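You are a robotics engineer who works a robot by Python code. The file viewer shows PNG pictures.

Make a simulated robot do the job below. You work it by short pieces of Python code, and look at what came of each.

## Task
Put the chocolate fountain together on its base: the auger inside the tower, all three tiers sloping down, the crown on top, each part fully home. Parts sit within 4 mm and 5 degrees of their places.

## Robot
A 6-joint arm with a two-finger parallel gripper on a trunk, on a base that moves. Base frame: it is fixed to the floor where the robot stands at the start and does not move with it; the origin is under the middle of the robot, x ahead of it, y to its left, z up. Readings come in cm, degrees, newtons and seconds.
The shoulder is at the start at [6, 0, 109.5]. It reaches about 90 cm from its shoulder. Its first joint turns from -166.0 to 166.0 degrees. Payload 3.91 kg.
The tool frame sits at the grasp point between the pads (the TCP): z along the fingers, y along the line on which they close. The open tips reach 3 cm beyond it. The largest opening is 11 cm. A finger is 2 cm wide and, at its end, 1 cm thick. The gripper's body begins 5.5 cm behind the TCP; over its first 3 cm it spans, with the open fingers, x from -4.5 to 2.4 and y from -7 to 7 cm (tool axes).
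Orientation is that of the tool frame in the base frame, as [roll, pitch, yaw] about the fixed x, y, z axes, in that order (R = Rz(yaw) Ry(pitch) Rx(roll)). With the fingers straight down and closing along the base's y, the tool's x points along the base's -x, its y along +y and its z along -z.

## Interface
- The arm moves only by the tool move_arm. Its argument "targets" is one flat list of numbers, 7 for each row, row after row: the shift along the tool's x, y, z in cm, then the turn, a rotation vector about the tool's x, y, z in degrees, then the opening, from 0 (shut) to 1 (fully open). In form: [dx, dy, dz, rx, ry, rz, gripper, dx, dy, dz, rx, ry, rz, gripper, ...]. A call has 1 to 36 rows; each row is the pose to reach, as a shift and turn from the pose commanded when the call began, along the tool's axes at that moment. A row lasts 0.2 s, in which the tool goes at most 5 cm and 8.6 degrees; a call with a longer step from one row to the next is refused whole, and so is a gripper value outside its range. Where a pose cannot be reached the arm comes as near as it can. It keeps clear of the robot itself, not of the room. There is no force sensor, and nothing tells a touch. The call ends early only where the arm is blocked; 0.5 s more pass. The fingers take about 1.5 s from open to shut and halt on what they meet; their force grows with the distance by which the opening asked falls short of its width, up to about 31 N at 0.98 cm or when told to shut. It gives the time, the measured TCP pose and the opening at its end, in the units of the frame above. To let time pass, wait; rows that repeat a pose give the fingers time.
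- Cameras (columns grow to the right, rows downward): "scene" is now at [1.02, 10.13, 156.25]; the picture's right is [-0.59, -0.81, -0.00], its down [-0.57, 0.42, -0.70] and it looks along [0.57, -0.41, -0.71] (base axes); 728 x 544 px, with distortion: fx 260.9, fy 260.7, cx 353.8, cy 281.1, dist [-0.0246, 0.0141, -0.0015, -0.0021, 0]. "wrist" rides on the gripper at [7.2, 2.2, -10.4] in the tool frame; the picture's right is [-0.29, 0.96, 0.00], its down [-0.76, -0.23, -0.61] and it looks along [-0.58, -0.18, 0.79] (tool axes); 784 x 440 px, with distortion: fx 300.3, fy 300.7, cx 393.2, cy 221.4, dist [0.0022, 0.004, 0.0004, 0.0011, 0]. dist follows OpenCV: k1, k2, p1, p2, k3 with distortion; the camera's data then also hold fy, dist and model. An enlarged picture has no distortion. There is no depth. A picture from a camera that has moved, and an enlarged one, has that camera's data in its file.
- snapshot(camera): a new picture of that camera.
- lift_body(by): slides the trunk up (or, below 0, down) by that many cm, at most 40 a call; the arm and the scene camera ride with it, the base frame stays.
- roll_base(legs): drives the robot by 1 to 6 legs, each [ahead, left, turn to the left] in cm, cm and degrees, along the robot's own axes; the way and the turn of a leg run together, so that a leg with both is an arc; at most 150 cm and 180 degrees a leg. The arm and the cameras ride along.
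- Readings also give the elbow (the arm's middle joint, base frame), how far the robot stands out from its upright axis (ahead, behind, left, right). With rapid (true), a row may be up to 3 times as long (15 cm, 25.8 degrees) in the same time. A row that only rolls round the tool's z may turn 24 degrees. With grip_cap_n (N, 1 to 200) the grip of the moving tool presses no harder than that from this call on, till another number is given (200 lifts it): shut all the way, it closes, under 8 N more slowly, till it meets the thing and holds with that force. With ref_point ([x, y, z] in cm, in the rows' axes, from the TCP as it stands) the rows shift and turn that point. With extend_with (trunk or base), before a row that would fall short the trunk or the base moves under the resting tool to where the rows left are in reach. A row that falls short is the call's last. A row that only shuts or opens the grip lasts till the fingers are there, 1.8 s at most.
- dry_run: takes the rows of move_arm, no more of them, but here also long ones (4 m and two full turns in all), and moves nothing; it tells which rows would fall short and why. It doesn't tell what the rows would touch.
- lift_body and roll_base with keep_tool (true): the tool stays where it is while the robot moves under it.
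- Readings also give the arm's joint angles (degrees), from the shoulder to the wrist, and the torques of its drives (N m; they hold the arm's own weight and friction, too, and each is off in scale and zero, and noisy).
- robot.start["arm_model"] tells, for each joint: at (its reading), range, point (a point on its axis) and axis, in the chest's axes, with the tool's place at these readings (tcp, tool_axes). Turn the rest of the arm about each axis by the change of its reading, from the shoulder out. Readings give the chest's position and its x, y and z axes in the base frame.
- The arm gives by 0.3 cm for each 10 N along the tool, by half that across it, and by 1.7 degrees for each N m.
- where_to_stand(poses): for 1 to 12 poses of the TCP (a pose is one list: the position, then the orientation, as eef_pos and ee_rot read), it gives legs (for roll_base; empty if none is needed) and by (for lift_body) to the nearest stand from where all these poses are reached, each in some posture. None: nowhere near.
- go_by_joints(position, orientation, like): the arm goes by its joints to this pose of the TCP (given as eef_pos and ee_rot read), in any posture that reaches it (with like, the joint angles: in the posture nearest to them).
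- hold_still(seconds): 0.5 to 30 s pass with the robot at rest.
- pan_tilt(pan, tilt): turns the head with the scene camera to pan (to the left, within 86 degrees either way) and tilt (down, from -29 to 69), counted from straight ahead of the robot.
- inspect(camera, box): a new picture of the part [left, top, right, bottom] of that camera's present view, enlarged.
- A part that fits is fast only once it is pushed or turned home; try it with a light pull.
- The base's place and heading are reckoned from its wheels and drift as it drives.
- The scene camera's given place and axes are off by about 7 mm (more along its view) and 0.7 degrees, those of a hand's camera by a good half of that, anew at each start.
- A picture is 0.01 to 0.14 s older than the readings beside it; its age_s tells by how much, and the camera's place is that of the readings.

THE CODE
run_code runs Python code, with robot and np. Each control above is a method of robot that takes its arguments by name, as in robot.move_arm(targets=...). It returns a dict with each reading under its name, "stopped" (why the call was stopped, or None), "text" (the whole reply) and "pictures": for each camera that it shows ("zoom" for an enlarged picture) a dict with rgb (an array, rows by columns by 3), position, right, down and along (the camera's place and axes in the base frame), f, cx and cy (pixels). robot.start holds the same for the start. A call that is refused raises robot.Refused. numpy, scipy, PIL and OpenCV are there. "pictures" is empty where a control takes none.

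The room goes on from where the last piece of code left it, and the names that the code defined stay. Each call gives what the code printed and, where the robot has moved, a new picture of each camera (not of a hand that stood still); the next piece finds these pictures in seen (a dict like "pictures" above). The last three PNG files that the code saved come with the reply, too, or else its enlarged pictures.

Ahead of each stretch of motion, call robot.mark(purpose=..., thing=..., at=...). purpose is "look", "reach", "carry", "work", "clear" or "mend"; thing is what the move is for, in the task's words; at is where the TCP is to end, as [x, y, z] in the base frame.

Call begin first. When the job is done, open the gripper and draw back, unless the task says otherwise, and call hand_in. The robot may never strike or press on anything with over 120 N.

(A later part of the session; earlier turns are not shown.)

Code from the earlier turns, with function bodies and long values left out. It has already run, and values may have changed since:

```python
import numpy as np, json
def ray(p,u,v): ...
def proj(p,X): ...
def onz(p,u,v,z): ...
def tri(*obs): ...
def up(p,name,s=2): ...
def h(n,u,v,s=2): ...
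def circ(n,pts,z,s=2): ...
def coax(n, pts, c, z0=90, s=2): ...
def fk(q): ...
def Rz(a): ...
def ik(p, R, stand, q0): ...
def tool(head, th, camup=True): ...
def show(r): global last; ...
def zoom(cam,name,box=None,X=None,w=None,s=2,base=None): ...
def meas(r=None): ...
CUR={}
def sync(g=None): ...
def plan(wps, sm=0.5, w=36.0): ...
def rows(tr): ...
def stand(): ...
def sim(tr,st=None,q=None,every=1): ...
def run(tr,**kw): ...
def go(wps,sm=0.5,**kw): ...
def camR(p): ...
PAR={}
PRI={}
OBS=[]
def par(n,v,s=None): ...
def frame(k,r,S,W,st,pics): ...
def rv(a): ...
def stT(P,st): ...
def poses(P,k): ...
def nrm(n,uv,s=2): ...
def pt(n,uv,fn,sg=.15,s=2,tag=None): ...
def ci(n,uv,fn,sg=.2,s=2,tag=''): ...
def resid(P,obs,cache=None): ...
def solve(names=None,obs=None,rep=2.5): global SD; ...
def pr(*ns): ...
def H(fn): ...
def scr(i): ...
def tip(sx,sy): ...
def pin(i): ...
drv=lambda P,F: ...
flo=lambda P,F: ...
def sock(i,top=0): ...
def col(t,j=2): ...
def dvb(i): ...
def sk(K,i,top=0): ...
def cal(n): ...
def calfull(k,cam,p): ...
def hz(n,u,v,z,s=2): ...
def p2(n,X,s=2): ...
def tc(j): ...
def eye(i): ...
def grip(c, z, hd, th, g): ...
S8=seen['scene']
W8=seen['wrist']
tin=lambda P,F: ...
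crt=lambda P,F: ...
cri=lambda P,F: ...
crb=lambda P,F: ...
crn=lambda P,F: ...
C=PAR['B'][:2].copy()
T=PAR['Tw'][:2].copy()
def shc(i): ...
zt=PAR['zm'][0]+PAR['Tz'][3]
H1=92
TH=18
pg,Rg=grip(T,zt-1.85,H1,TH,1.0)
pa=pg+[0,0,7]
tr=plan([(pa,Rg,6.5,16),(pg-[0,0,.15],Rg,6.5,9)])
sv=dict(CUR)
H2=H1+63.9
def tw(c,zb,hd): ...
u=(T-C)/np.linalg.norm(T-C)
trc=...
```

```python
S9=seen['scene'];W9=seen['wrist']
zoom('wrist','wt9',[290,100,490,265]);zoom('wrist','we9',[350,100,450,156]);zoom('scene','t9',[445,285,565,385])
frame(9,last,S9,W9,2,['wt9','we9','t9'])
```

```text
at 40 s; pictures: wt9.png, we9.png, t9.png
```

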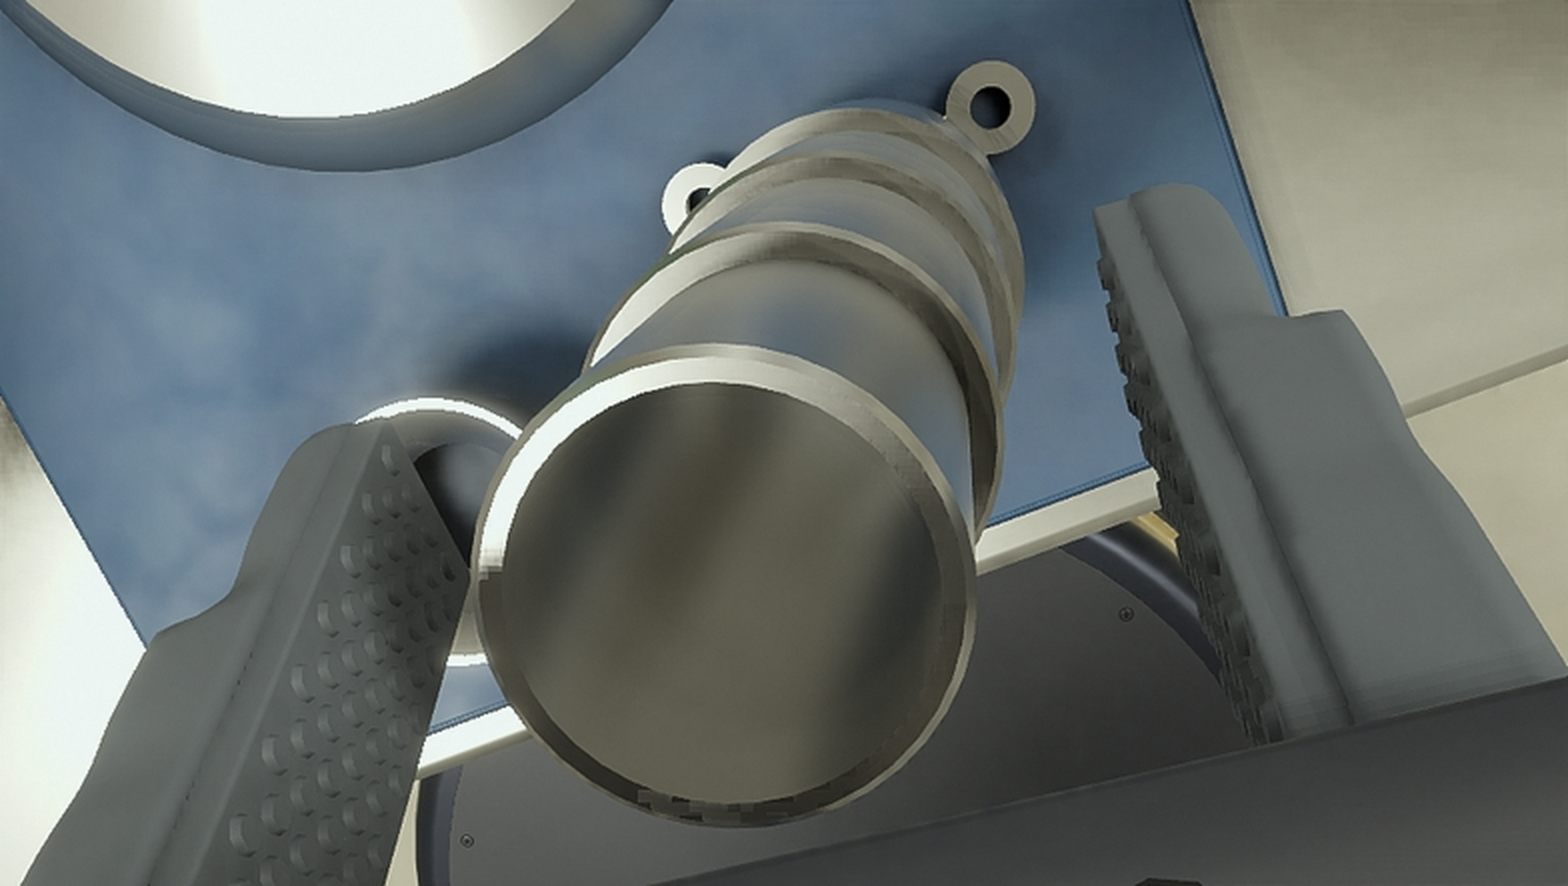

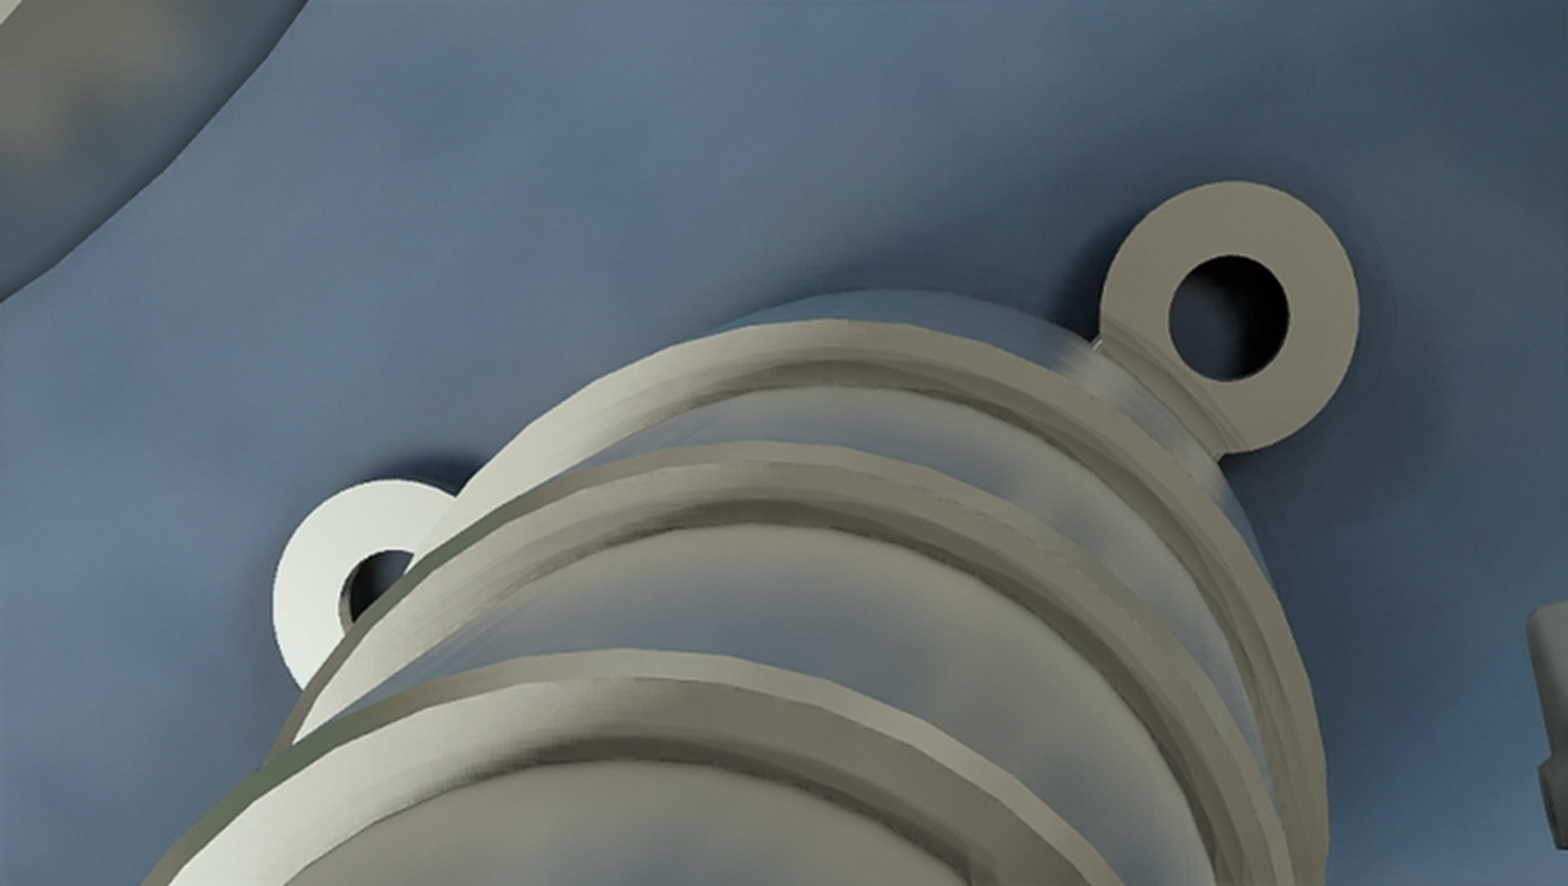

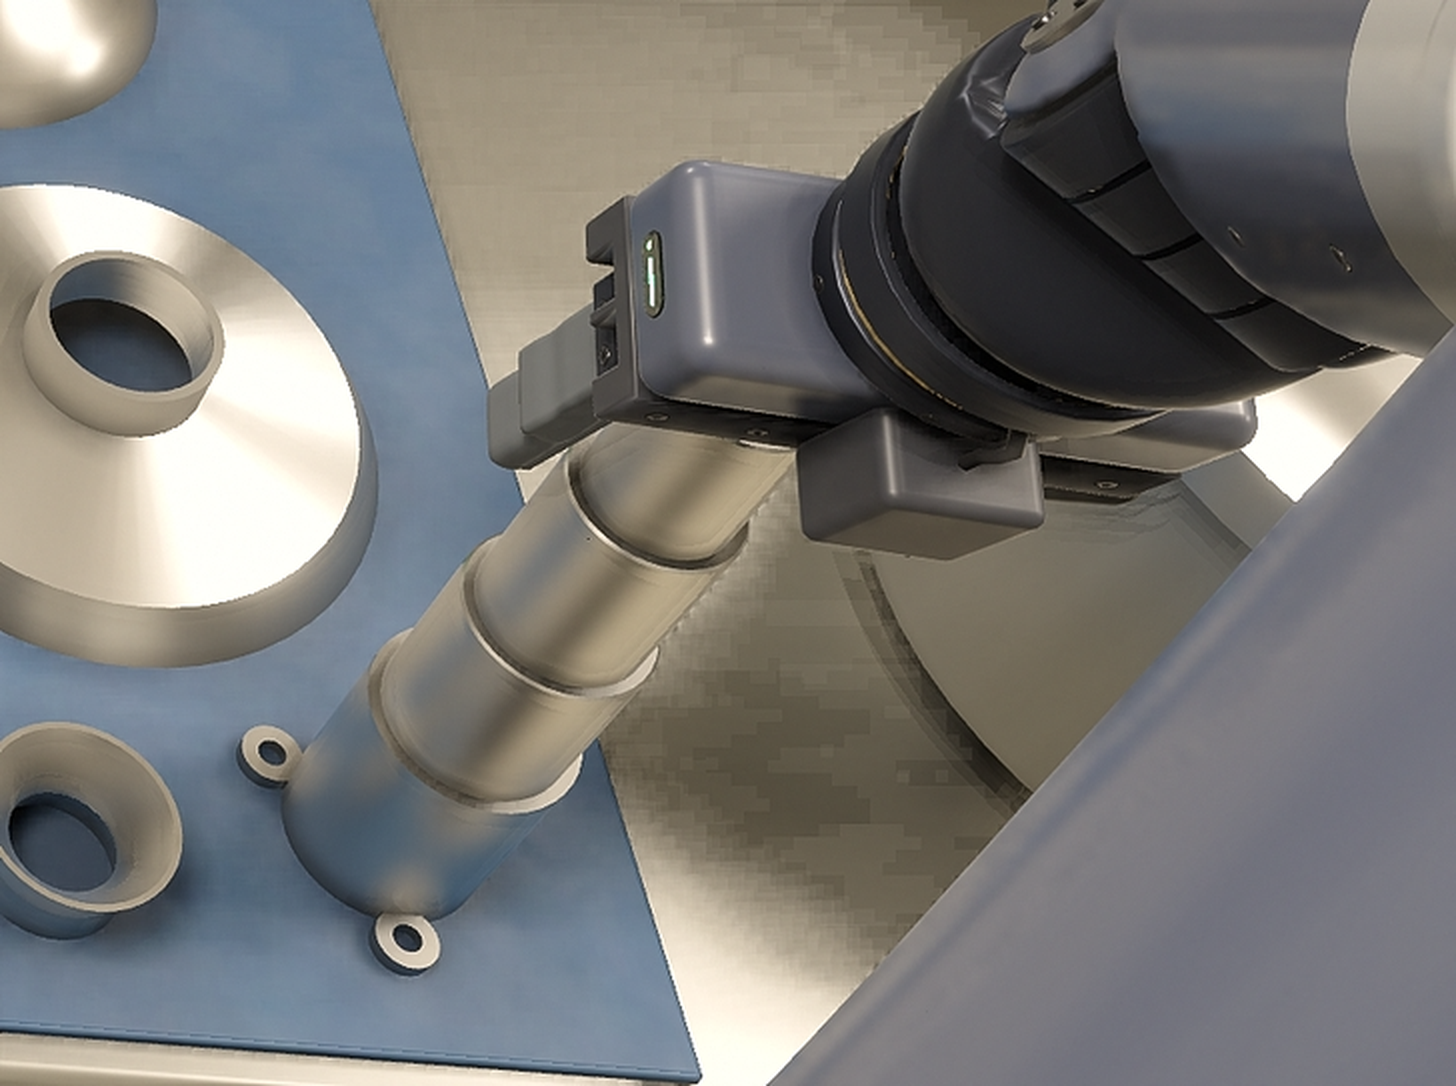

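```python
par('Te',[.4,.88])
def eyc(i,j): return lambda P,F:(eye(i)(P,F),P['Te'][j])
pt('we9',(1229,318),eye(0),.1,tag='e0');ci('we9',[(1168,318),(1231,254),(1290,315),(1227,382)],eyc(0,0),.1);ci('we9',[(1100,315),(1236,181),(1360,312)],eyc(0,1),.1)
ci('we9',[(272,602),(385,479),(303,688)],eyc(1,1),.1);ci('we9',[(338,603),(395,550)],eyc(1,0),.1)
ci('wt9',[(502,580),(715,382),(942,595),(735,805)],tin,.4,tag='bore')
pt('t9',(271,752),eye(1),.15);pt('t9',(407,937),eye(2),.15)
solve();pr('Cw','Tw','Te','Tz','Tb','B','zm')
Tp,TR=poses(PAR,9)['tool'];T=PAR['Tw'][:2].copy()
print(Tp,'top',TR.T@(np.r_[T,PAR['zm'][0]+PAR['Tz'][3]]-Tp),'bot',TR.T@(np.r_[T,PAR['zm'][0]]-Tp))
```

```text
it 1 rms 0.4
Cw [-0.26  0.36 -0.07 -0.02 -0.12  0.42] +- [0.03 0.01 0.11 0.04 0.04 0.04]
Tw [103.16 -37.31  34.29   3.59] +- [0.03 0.04 0.12 0.01]
Te [0.42 0.9 ] +- [0.01 0.01]
Tz [ 7.49 13.46 19.45 24.43  0.6 ] +- [0.08 0.09 0.08 0.06 0.05]
Tb [1.59] +- [0.01]
B [ 66.85 -33.05  98.21   3.59  91.19  93.4   94.17   5.99] +- [0.06 0.06 0.11 0.01 0.11 0.12 0.11 0.01]
zm [80.54] +- [0.12]
[103.16 -37.61 103.78] top [ 0.65  0.01 -1.04] bot [-6.79 -0.04 22.22]
at 40 s; pictures: none, as the robot has not moved
```

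```python
r=run([(CUR['p'],CUR['R'],0.)],grip_cap_n=200)
if 3.2<r['finger_gap']<3.9:
    C=PAR['B'][:2].copy();LT=PAR['Tz'][3]-2.0
    def tw(c,zb,hd): return grip(c,zb+LT,hd,TH,1.0)
    robot.mark(purpose='carry',thing='tower',at=[float(x) for x in tw(C,92.6,H2)[0].round(1)])
    tr=plan([(*tw(T,84,H1),0,7),(*tw(T-u*3,101,H1+15),0,18),(*tw(C+u*15,120,H1+45),0,18),(*tw(C+u*5,123,H1+61),0,14),(*tw(C,122.6,H2),0,7),(*tw(C,121.6,H2),0,4)],sm=.6)
    print(len(tr))
    r=run(tr)
```

```text
{'stopped': None, 'time_s': 41.2, 'eef_pos': [103.11, -37.52, 103.8], 'ee_rot': [-180.0, -18.0, 92.1], 'finger_gap': 3.69, 'joint angles': [33.4, 26.1, 0.0, 107.6, 16.0, 31.3, 139.5], 'joint torques': [-0.63, -12.71, 0.2, -4.53, 0.1, -0.37, 0.0], 'robot x, y, heading': [88.71, -82.32, 97.7], 'chest position': [88.93, -81.88, 114.79]}
off [-0.06  0.09 -0.08] [0.  0.  0.1]
27
{'stopped': None, 'time_s': 47.6, 'eef_pos': [67.22, -33.27, 144.95], 'ee_rot': [-179.7, -18.0, 155.4], 'finger_gap': 3.69, 'joint angles': [-12.6, 25.2, 0.0, 32.4, 13.7, 109.2, 140.8], 'joint torques': [-0.41, -16.49, -0.03, -8.61, 0.38, -0.57, 0.03], 'robot x, y, heading': [88.71, -82.32, 97.7], 'chest position': [88.78, -81.95, 114.75]}
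off [ 0.09 -0.09 -0.03] [-0.26  0.12 -0.41]
at 48 s; pictures: scene, wrist
```

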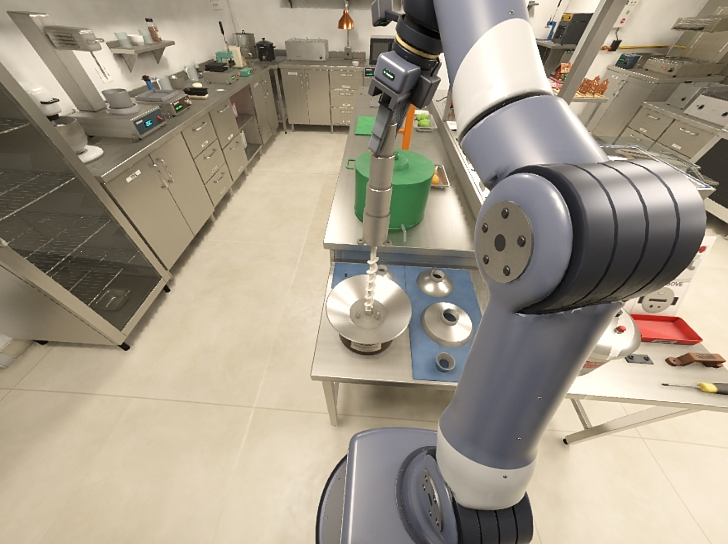

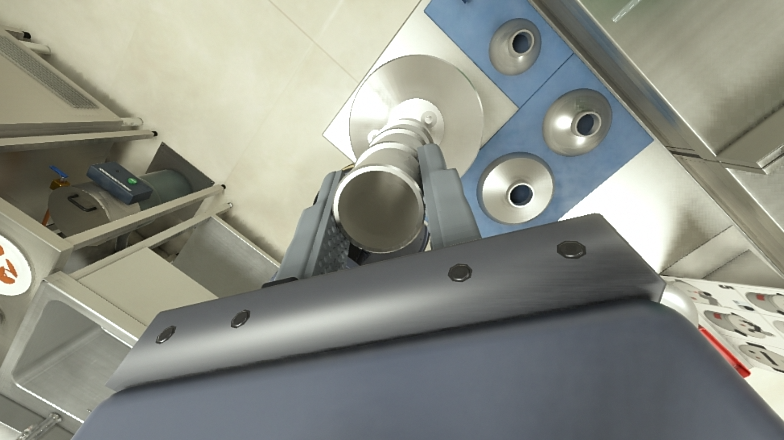

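```python
S10=seen['scene'];W10=seen['wrist']
zoom('wrist','we10',[355,92,455,148]);zoom('scene','t10',[340,210,410,270]);zoom('scene','d10',[345,296,389,329])
frame(10,last,S10,W10,2,['we10','t10','d10'])
```

```text
at 48 s; pictures: we10.png, t10.png, d10.png
```

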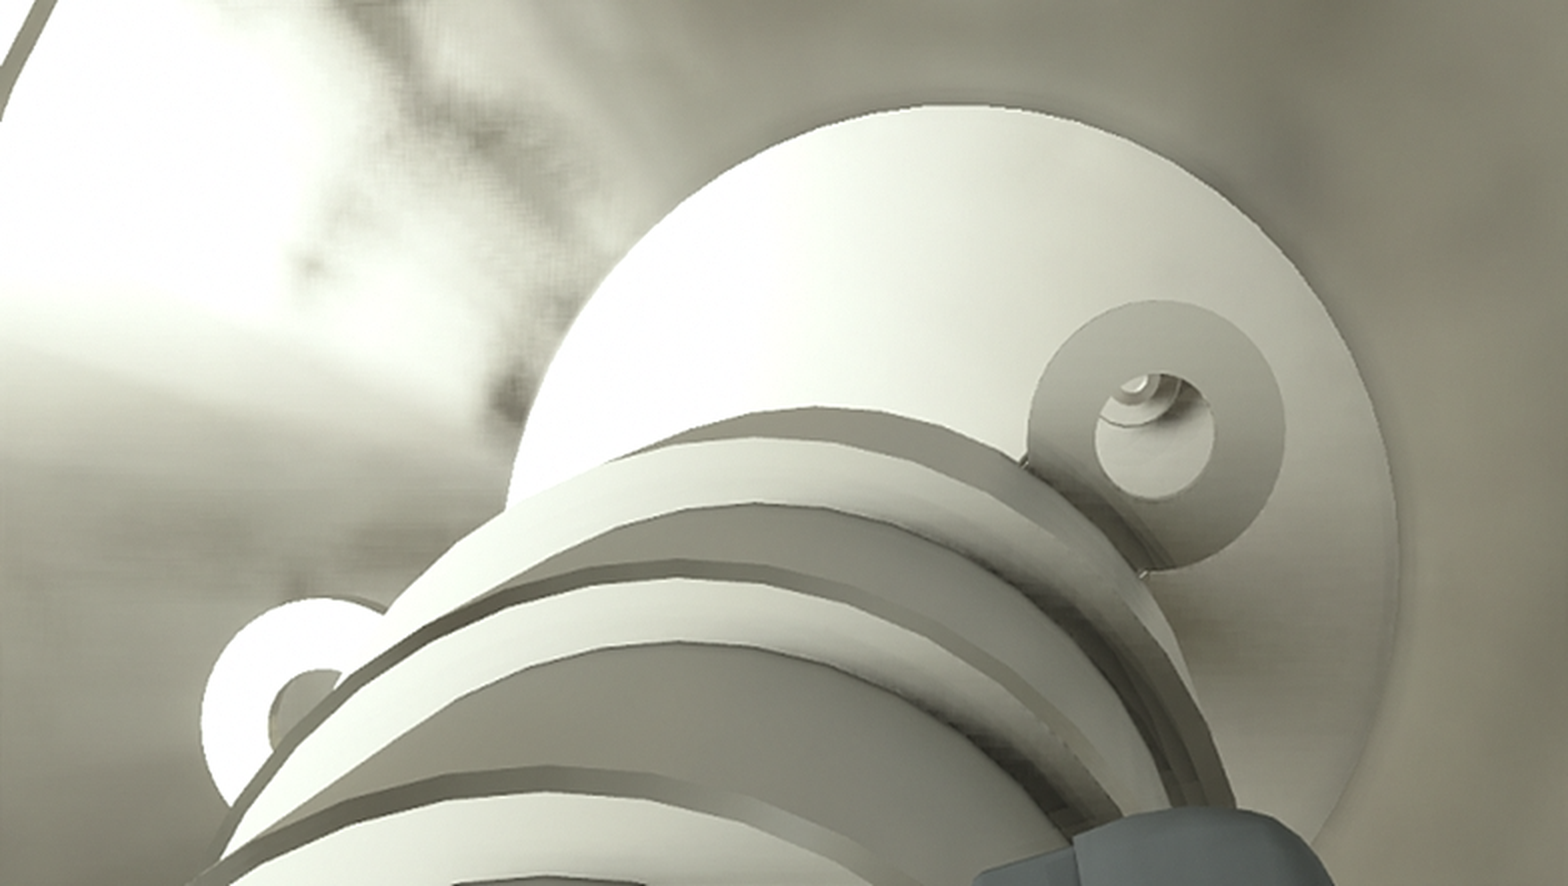

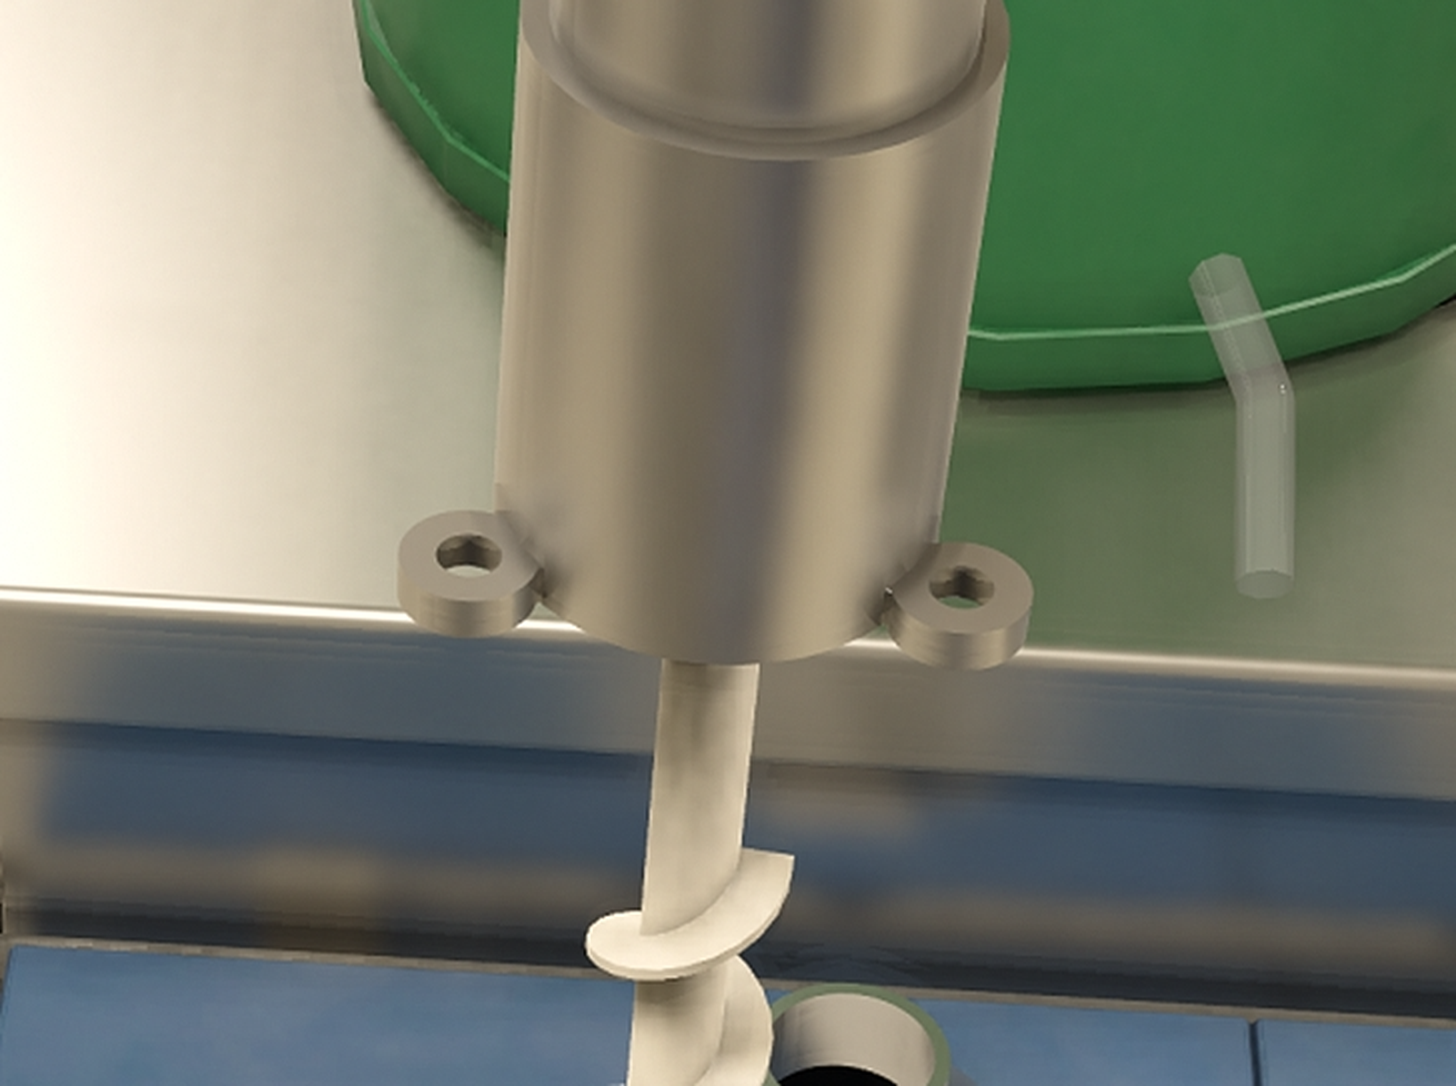

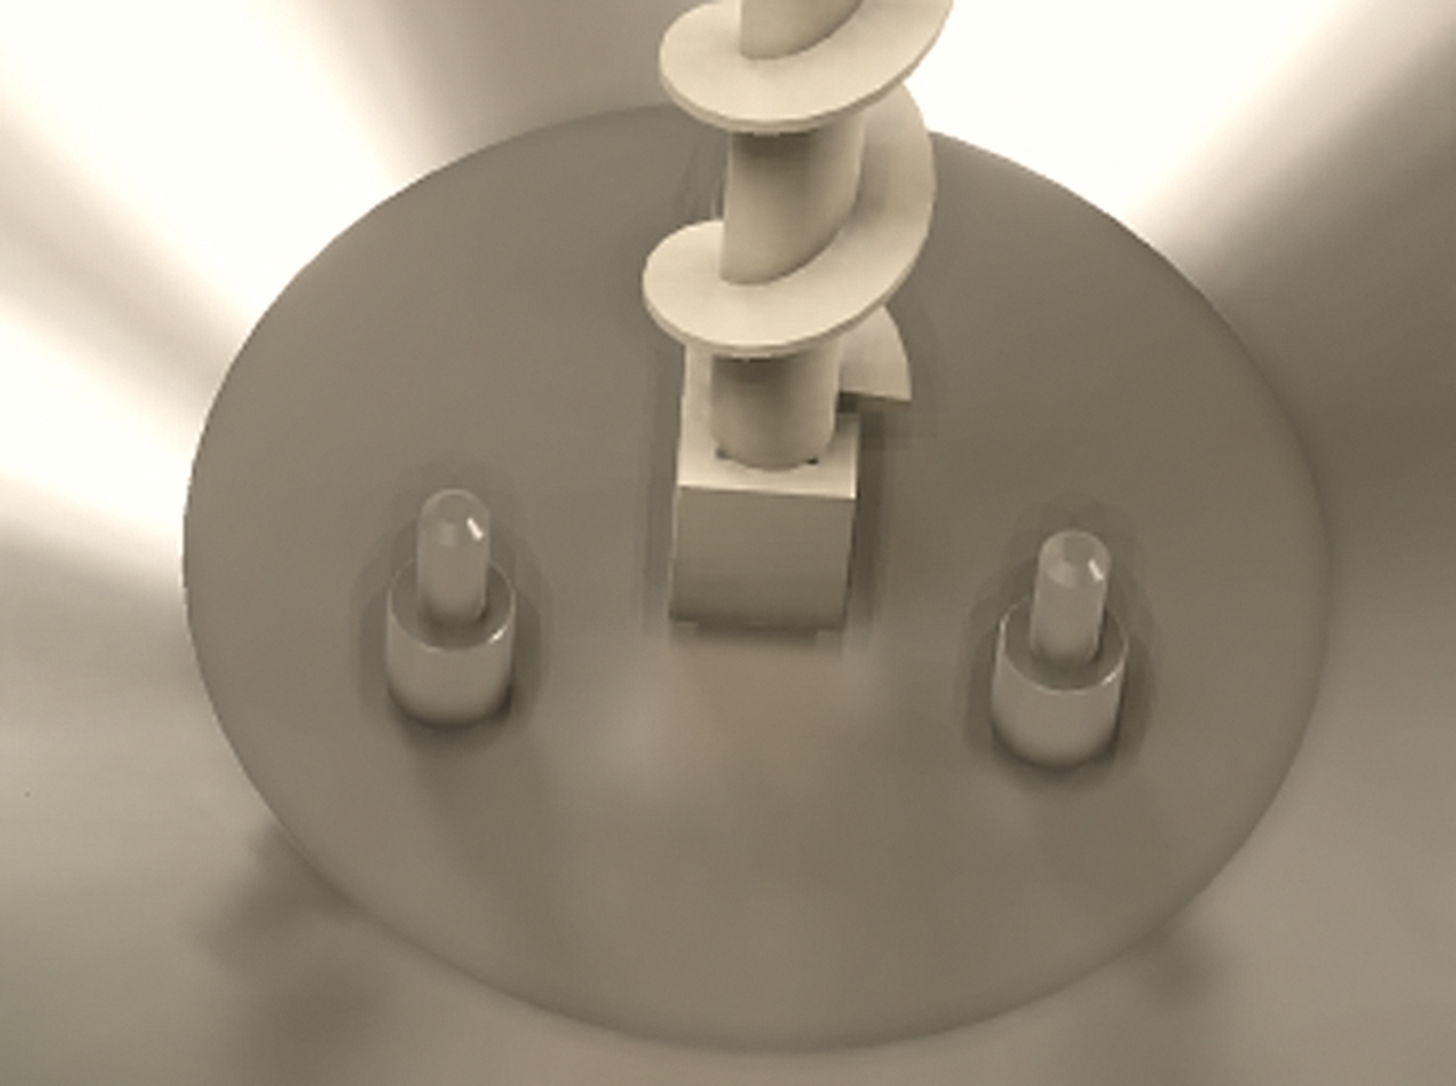

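```python
zoom('wrist','wt10',[290,100,490,265]);zoom('wrist','wm10',[410,10,660,235]);zoom('scene','u10',[320,110,440,260])
frame(10,last,S10,W10,2,['wt10','wm10','u10'])
```

```text
at 48 s; pictures: wt10.png, wm10.png, u10.png
```

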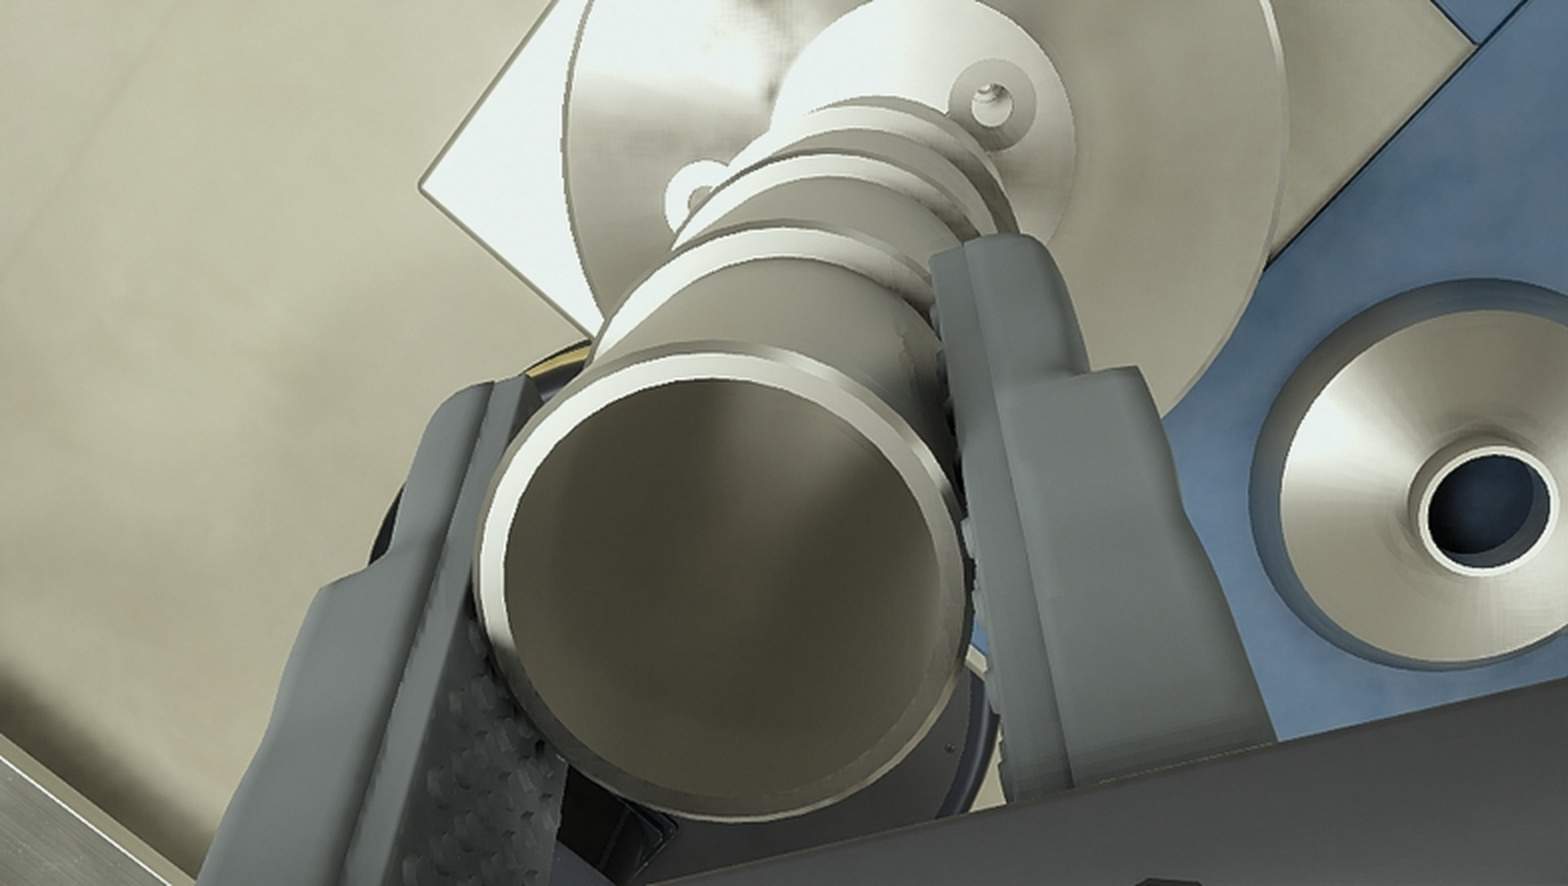

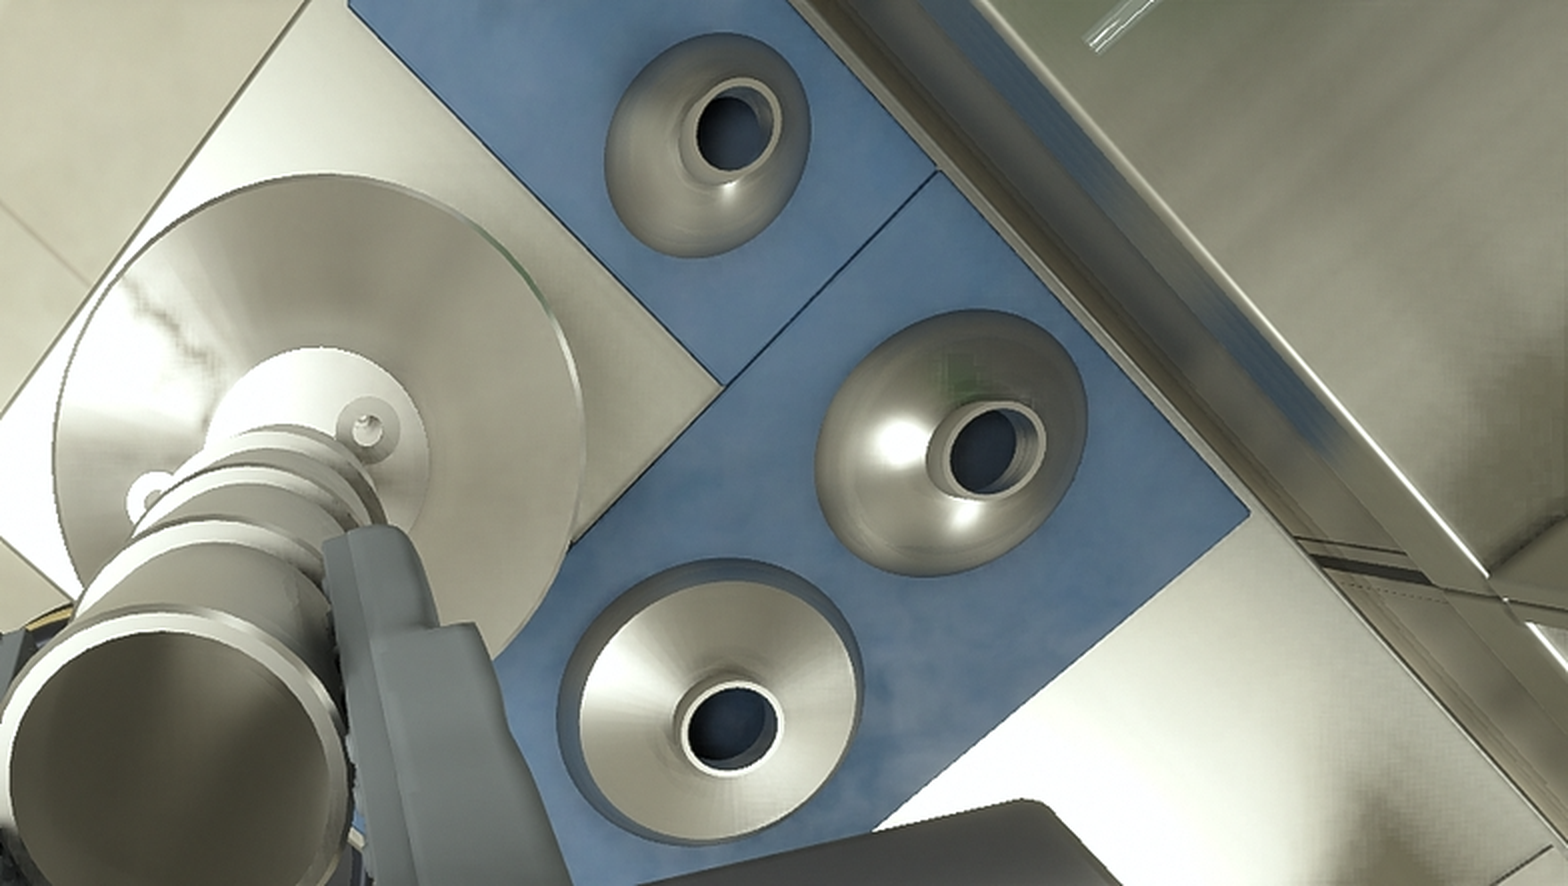

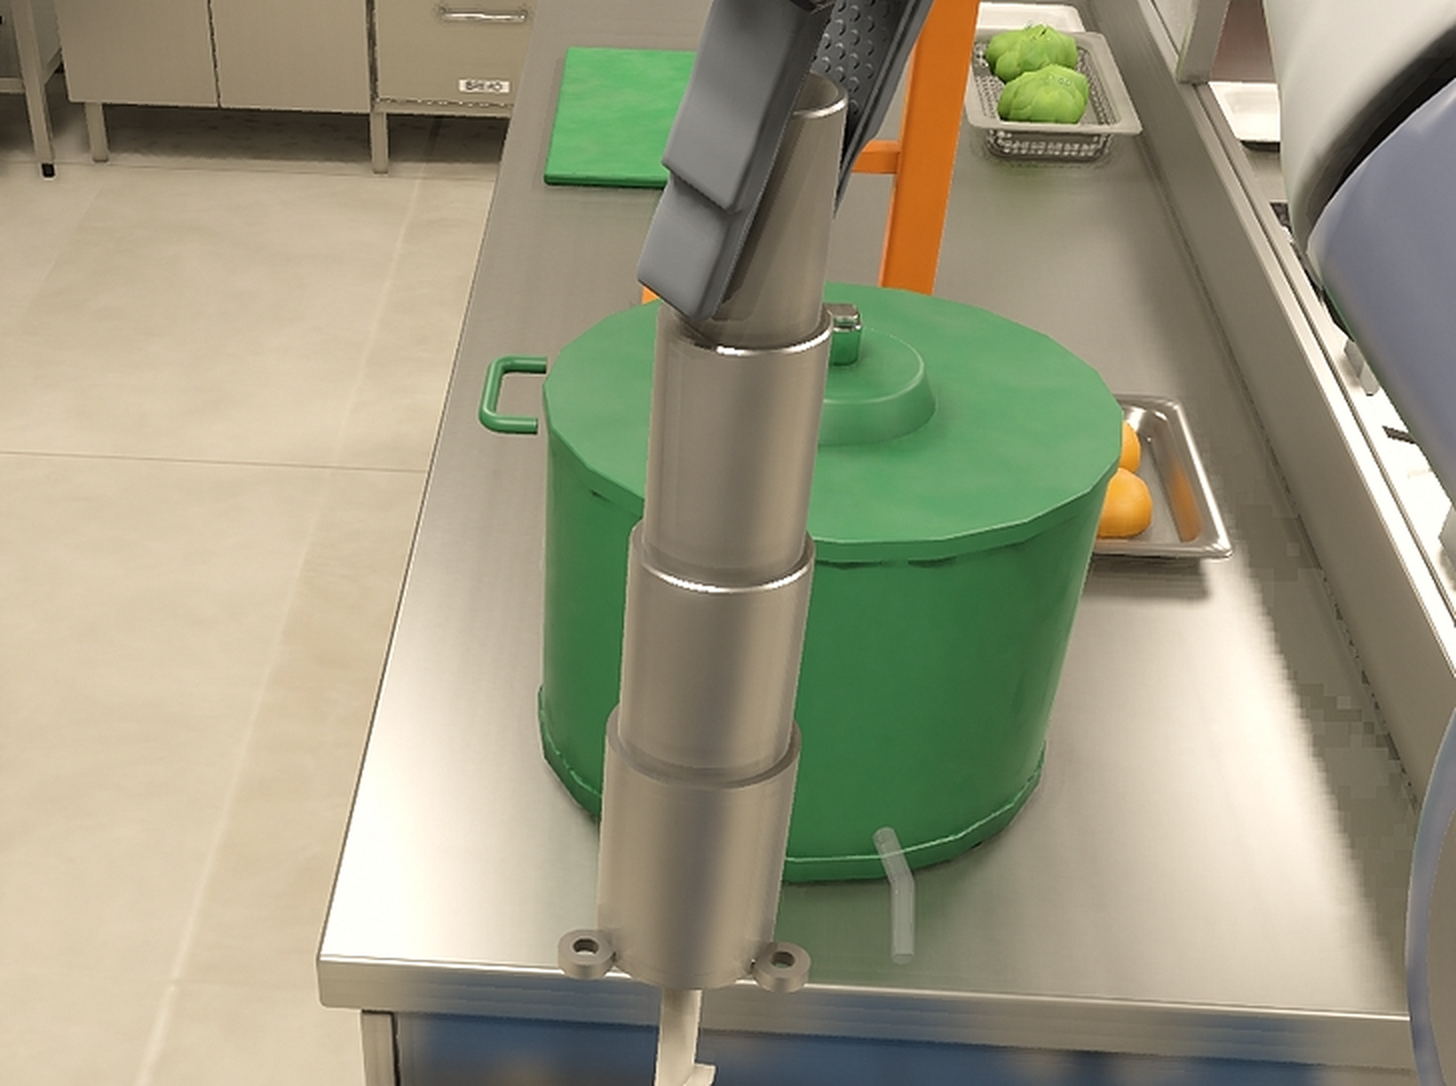

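```python
def tR(v): return rv([v[3],v[4],0])@rv([0,0,v[5]])
def teye(K,i): return lambda P,F:P[K][:3]+tR(P[K])@np.array([P['B'][3]*np.cos(np.radians(120*i)),P['B'][3]*np.sin(np.radians(120*i)),P['Tz'][4]])
def teyc(K,i,j): return lambda P,F:(teye(K,i)(P,F),P['Te'][j],tR(P[K])[:,2])
def ttop(K): return lambda P,F:(P[K][:3]+tR(P[K])[:,2]*P['Tz'][3],P['Tb'][0],tR(P[K])[:,2])
def tcyl(K,j): return lambda P,F:(P[K][:3]+tR(P[K])[:,2]*(3+6*j),P['Tr'][j],tR(P[K])[:,2])
def li(n,uv,fn,sg=.2,tag=''): OBS.append(dict(t='l',n=n,x=nrm(n,uv),fn=fn,sg=sg/280,tag=tag))
K='P10';par(K,[*C,121.6,0,0,98.2])
pt('we10',(1154.5,437),teye(K,0),.1);ci('we10',[(1028,432),(1162,299),(1286,430)],teyc(K,0,1),.1);ci('we10',[(200,720),(318,598)],teyc(K,1,1),.15);ci('we10',[(268,720),(322,669)],teyc(K,1,0),.1)
ci('wt10',[(503,578),(716,379),(942,592),(735,802)],ttop(K),.4)
pt('t10',(468,554),teye(K,1),.12);pt('t10',(961,587),teye(K,2),.12)
li('t10',[(516,80),(497,450),(1001,100),(948,480)],tcyl(K,0));li('u10',[(653,380),(645,500),(824,380),(810,510)],tcyl(K,2),.3)
pt('we10',(1133,382),pin(0),.1);ci('we10',[(955,103),(1400,560),(510,500),(700,186),(1250,213)],flo,.2)
pt('d10',(456,509),pin(1),.2,tag='pin1');pt('d10',(1075,549),pin(2),.2,tag='pin2');ci('d10',[(184,548),(1333,593),(782,1053)],flo,.3,tag='floor')
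li('t10',[(660,680),(642,890),(757,680),(742,835)],lambda P,F:(P['At']-[0,0,4],P['ra'][0],np.array([0,0,1.])))
pt('wt10',(421,186),'cR',.3);pt('wm10',(723,385),'mc',.4)
ci('wm10',[(604,155),(725,32),(811,130),(693,258)],col('Ts',4),.3);ci('wm10',[(697,132),(742,84),(773,122),(728,170)],col('Ts',3),.3)
ci('wm10',[(814,465),(975,309),(1088,420),(925,577)],col('Tm',4),.3);ci('wm10',[(950,456),(1002,409),(1038,446),(987,494)],col('Tm',3),.3)
ci('wm10',[(556,712),(728,558),(864,695)],col('Tl',4),.3);ci('wm10',[(688,731),(736,688),(777,725),(729,770)],col('Tl',3),.3)
solve();pr('Cw','Cs','B','At',K,'T10','Tr','Tz','Ts','Tm','Tl')
Tp,TR=poses(PAR,10)['tool'];v=PAR[K];print(Tp,'top',TR.T@(ttop(K)(PAR,0)[0]-Tp),'bot',TR.T@(v[:3]-Tp))
print('bottom off',v[:2]-PAR['B'][:2],'top off',ttop(K)(PAR,0)[0][:2]-PAR['B'][:2],'yaw',v[5]-PAR['B'][2])
```

```text
it 2 rms 0.44
  big we10  [-0.1 -2.7]
Cw [-0.26  0.36 -0.06 -0.01 -0.1   0.41] +- [0.03 0.01 0.1  0.04 0.04 0.04]
Cs [-0.72  0.14  0.82 -0.07  0.73 -0.25] +- [0.07 0.08 0.11 0.04 0.05 0.05]
B [ 66.88 -33.07  98.23   3.59  91.18  93.39  94.16   5.99] +- [0.04 0.04 0.09 0.   0.11 0.12 0.11 0.01]
At [ 66.86 -33.12 120.52] +- [0.04 0.07 0.12]
P10 [ 66.74 -33.19 121.6   -0.14   0.36  97.86] +- [0.04 0.04 0.12 0.06 0.05 0.13]
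T10 [-0.03  0.01 -0.02  0.06 -0.01 -0.03] +- [0.04 0.04 0.04 0.05 0.05 0.06]
Tr [2.9  2.51 2.18 1.83] +- [0.02 0.04 0.02 0.02]
Tz [ 7.47 13.46 19.46 24.43  0.59] +- [0.08 0.08 0.07 0.05 0.05]
Ts [68.07 -6.57  2.26  1.89  5.47] +- [0.06 0.06 0.02 0.02 0.02]
Tm [90.29 -4.86  2.63  2.24  7.46] +- [0.06 0.05 0.02 0.02 0.02]
Tl [ 94.74 -23.96   2.99   2.56   9.48] +- [0.05 0.05 0.02 0.02 0.03]
[ 67.17 -33.27 144.9 ] top [ 0.64  0.   -0.98] bot [-6.78  0.02 22.3 ]
bottom off [-0.14 -0.12] top off [ 0.02 -0.06] yaw -0.3671345002736075
at 48 s; pictures: none, as the robot has not moved
```

```python
def fix(pc,Rc,pd,Rd):
    # command pose that takes the held thing from (pc,Rc) to (pd,Rd)
    D=Rd@Rc.T;return np.array(pd)+D@(CUR['p']-pc),D@CUR['R']
C=PAR['B'][:2].copy();v=PAR['P10'];Rd=Rz(PAR['B'][2])
for z in (113.5,114,114.5,115):print(z,np.linalg.norm(hz('t10',795,857,z)[:2]-C).round(2),hz('t10',795,857,z)[:2]-C)
a=fix(v[:3],tR(v),[*C,120],Rd);b=fix(v[:3],tR(v),[*C,115.4],Rd)
r=go([(*a,0,4),(*b,0,5)],sm=.4)
zoom('wrist','we11',[355,92,455,148]);zoom('scene','t11',[340,225,410,285])
```

```text
113.5 2.78 [1.22 2.49]
114 2.32 [1.26 1.95]
114.5 1.92 [1.3  1.41]
115 1.59 [1.34 0.87]
{'stopped': None, 'time_s': 49.6, 'eef_pos': [67.29, -33.05, 138.75], 'ee_rot': [179.6, -17.9, 156.3], 'finger_gap': 3.69, 'joint angles': [-12.7, 20.9, 0.0, 49.4, 12.5, 96.6, 137.1], 'joint torques': [-0.65, -15.53, -0.5, -9.76, 0.36, -0.51, 0.04], 'robot x, y, heading': [88.71, -82.32, 97.7], 'chest position': [88.78, -81.95, 114.75]}
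off [ 0.17  0.06 -0.03] [ 0.17  0.12 -0.09]
at 50 s; pictures: scene, wrist, we11.png, t11.png
```

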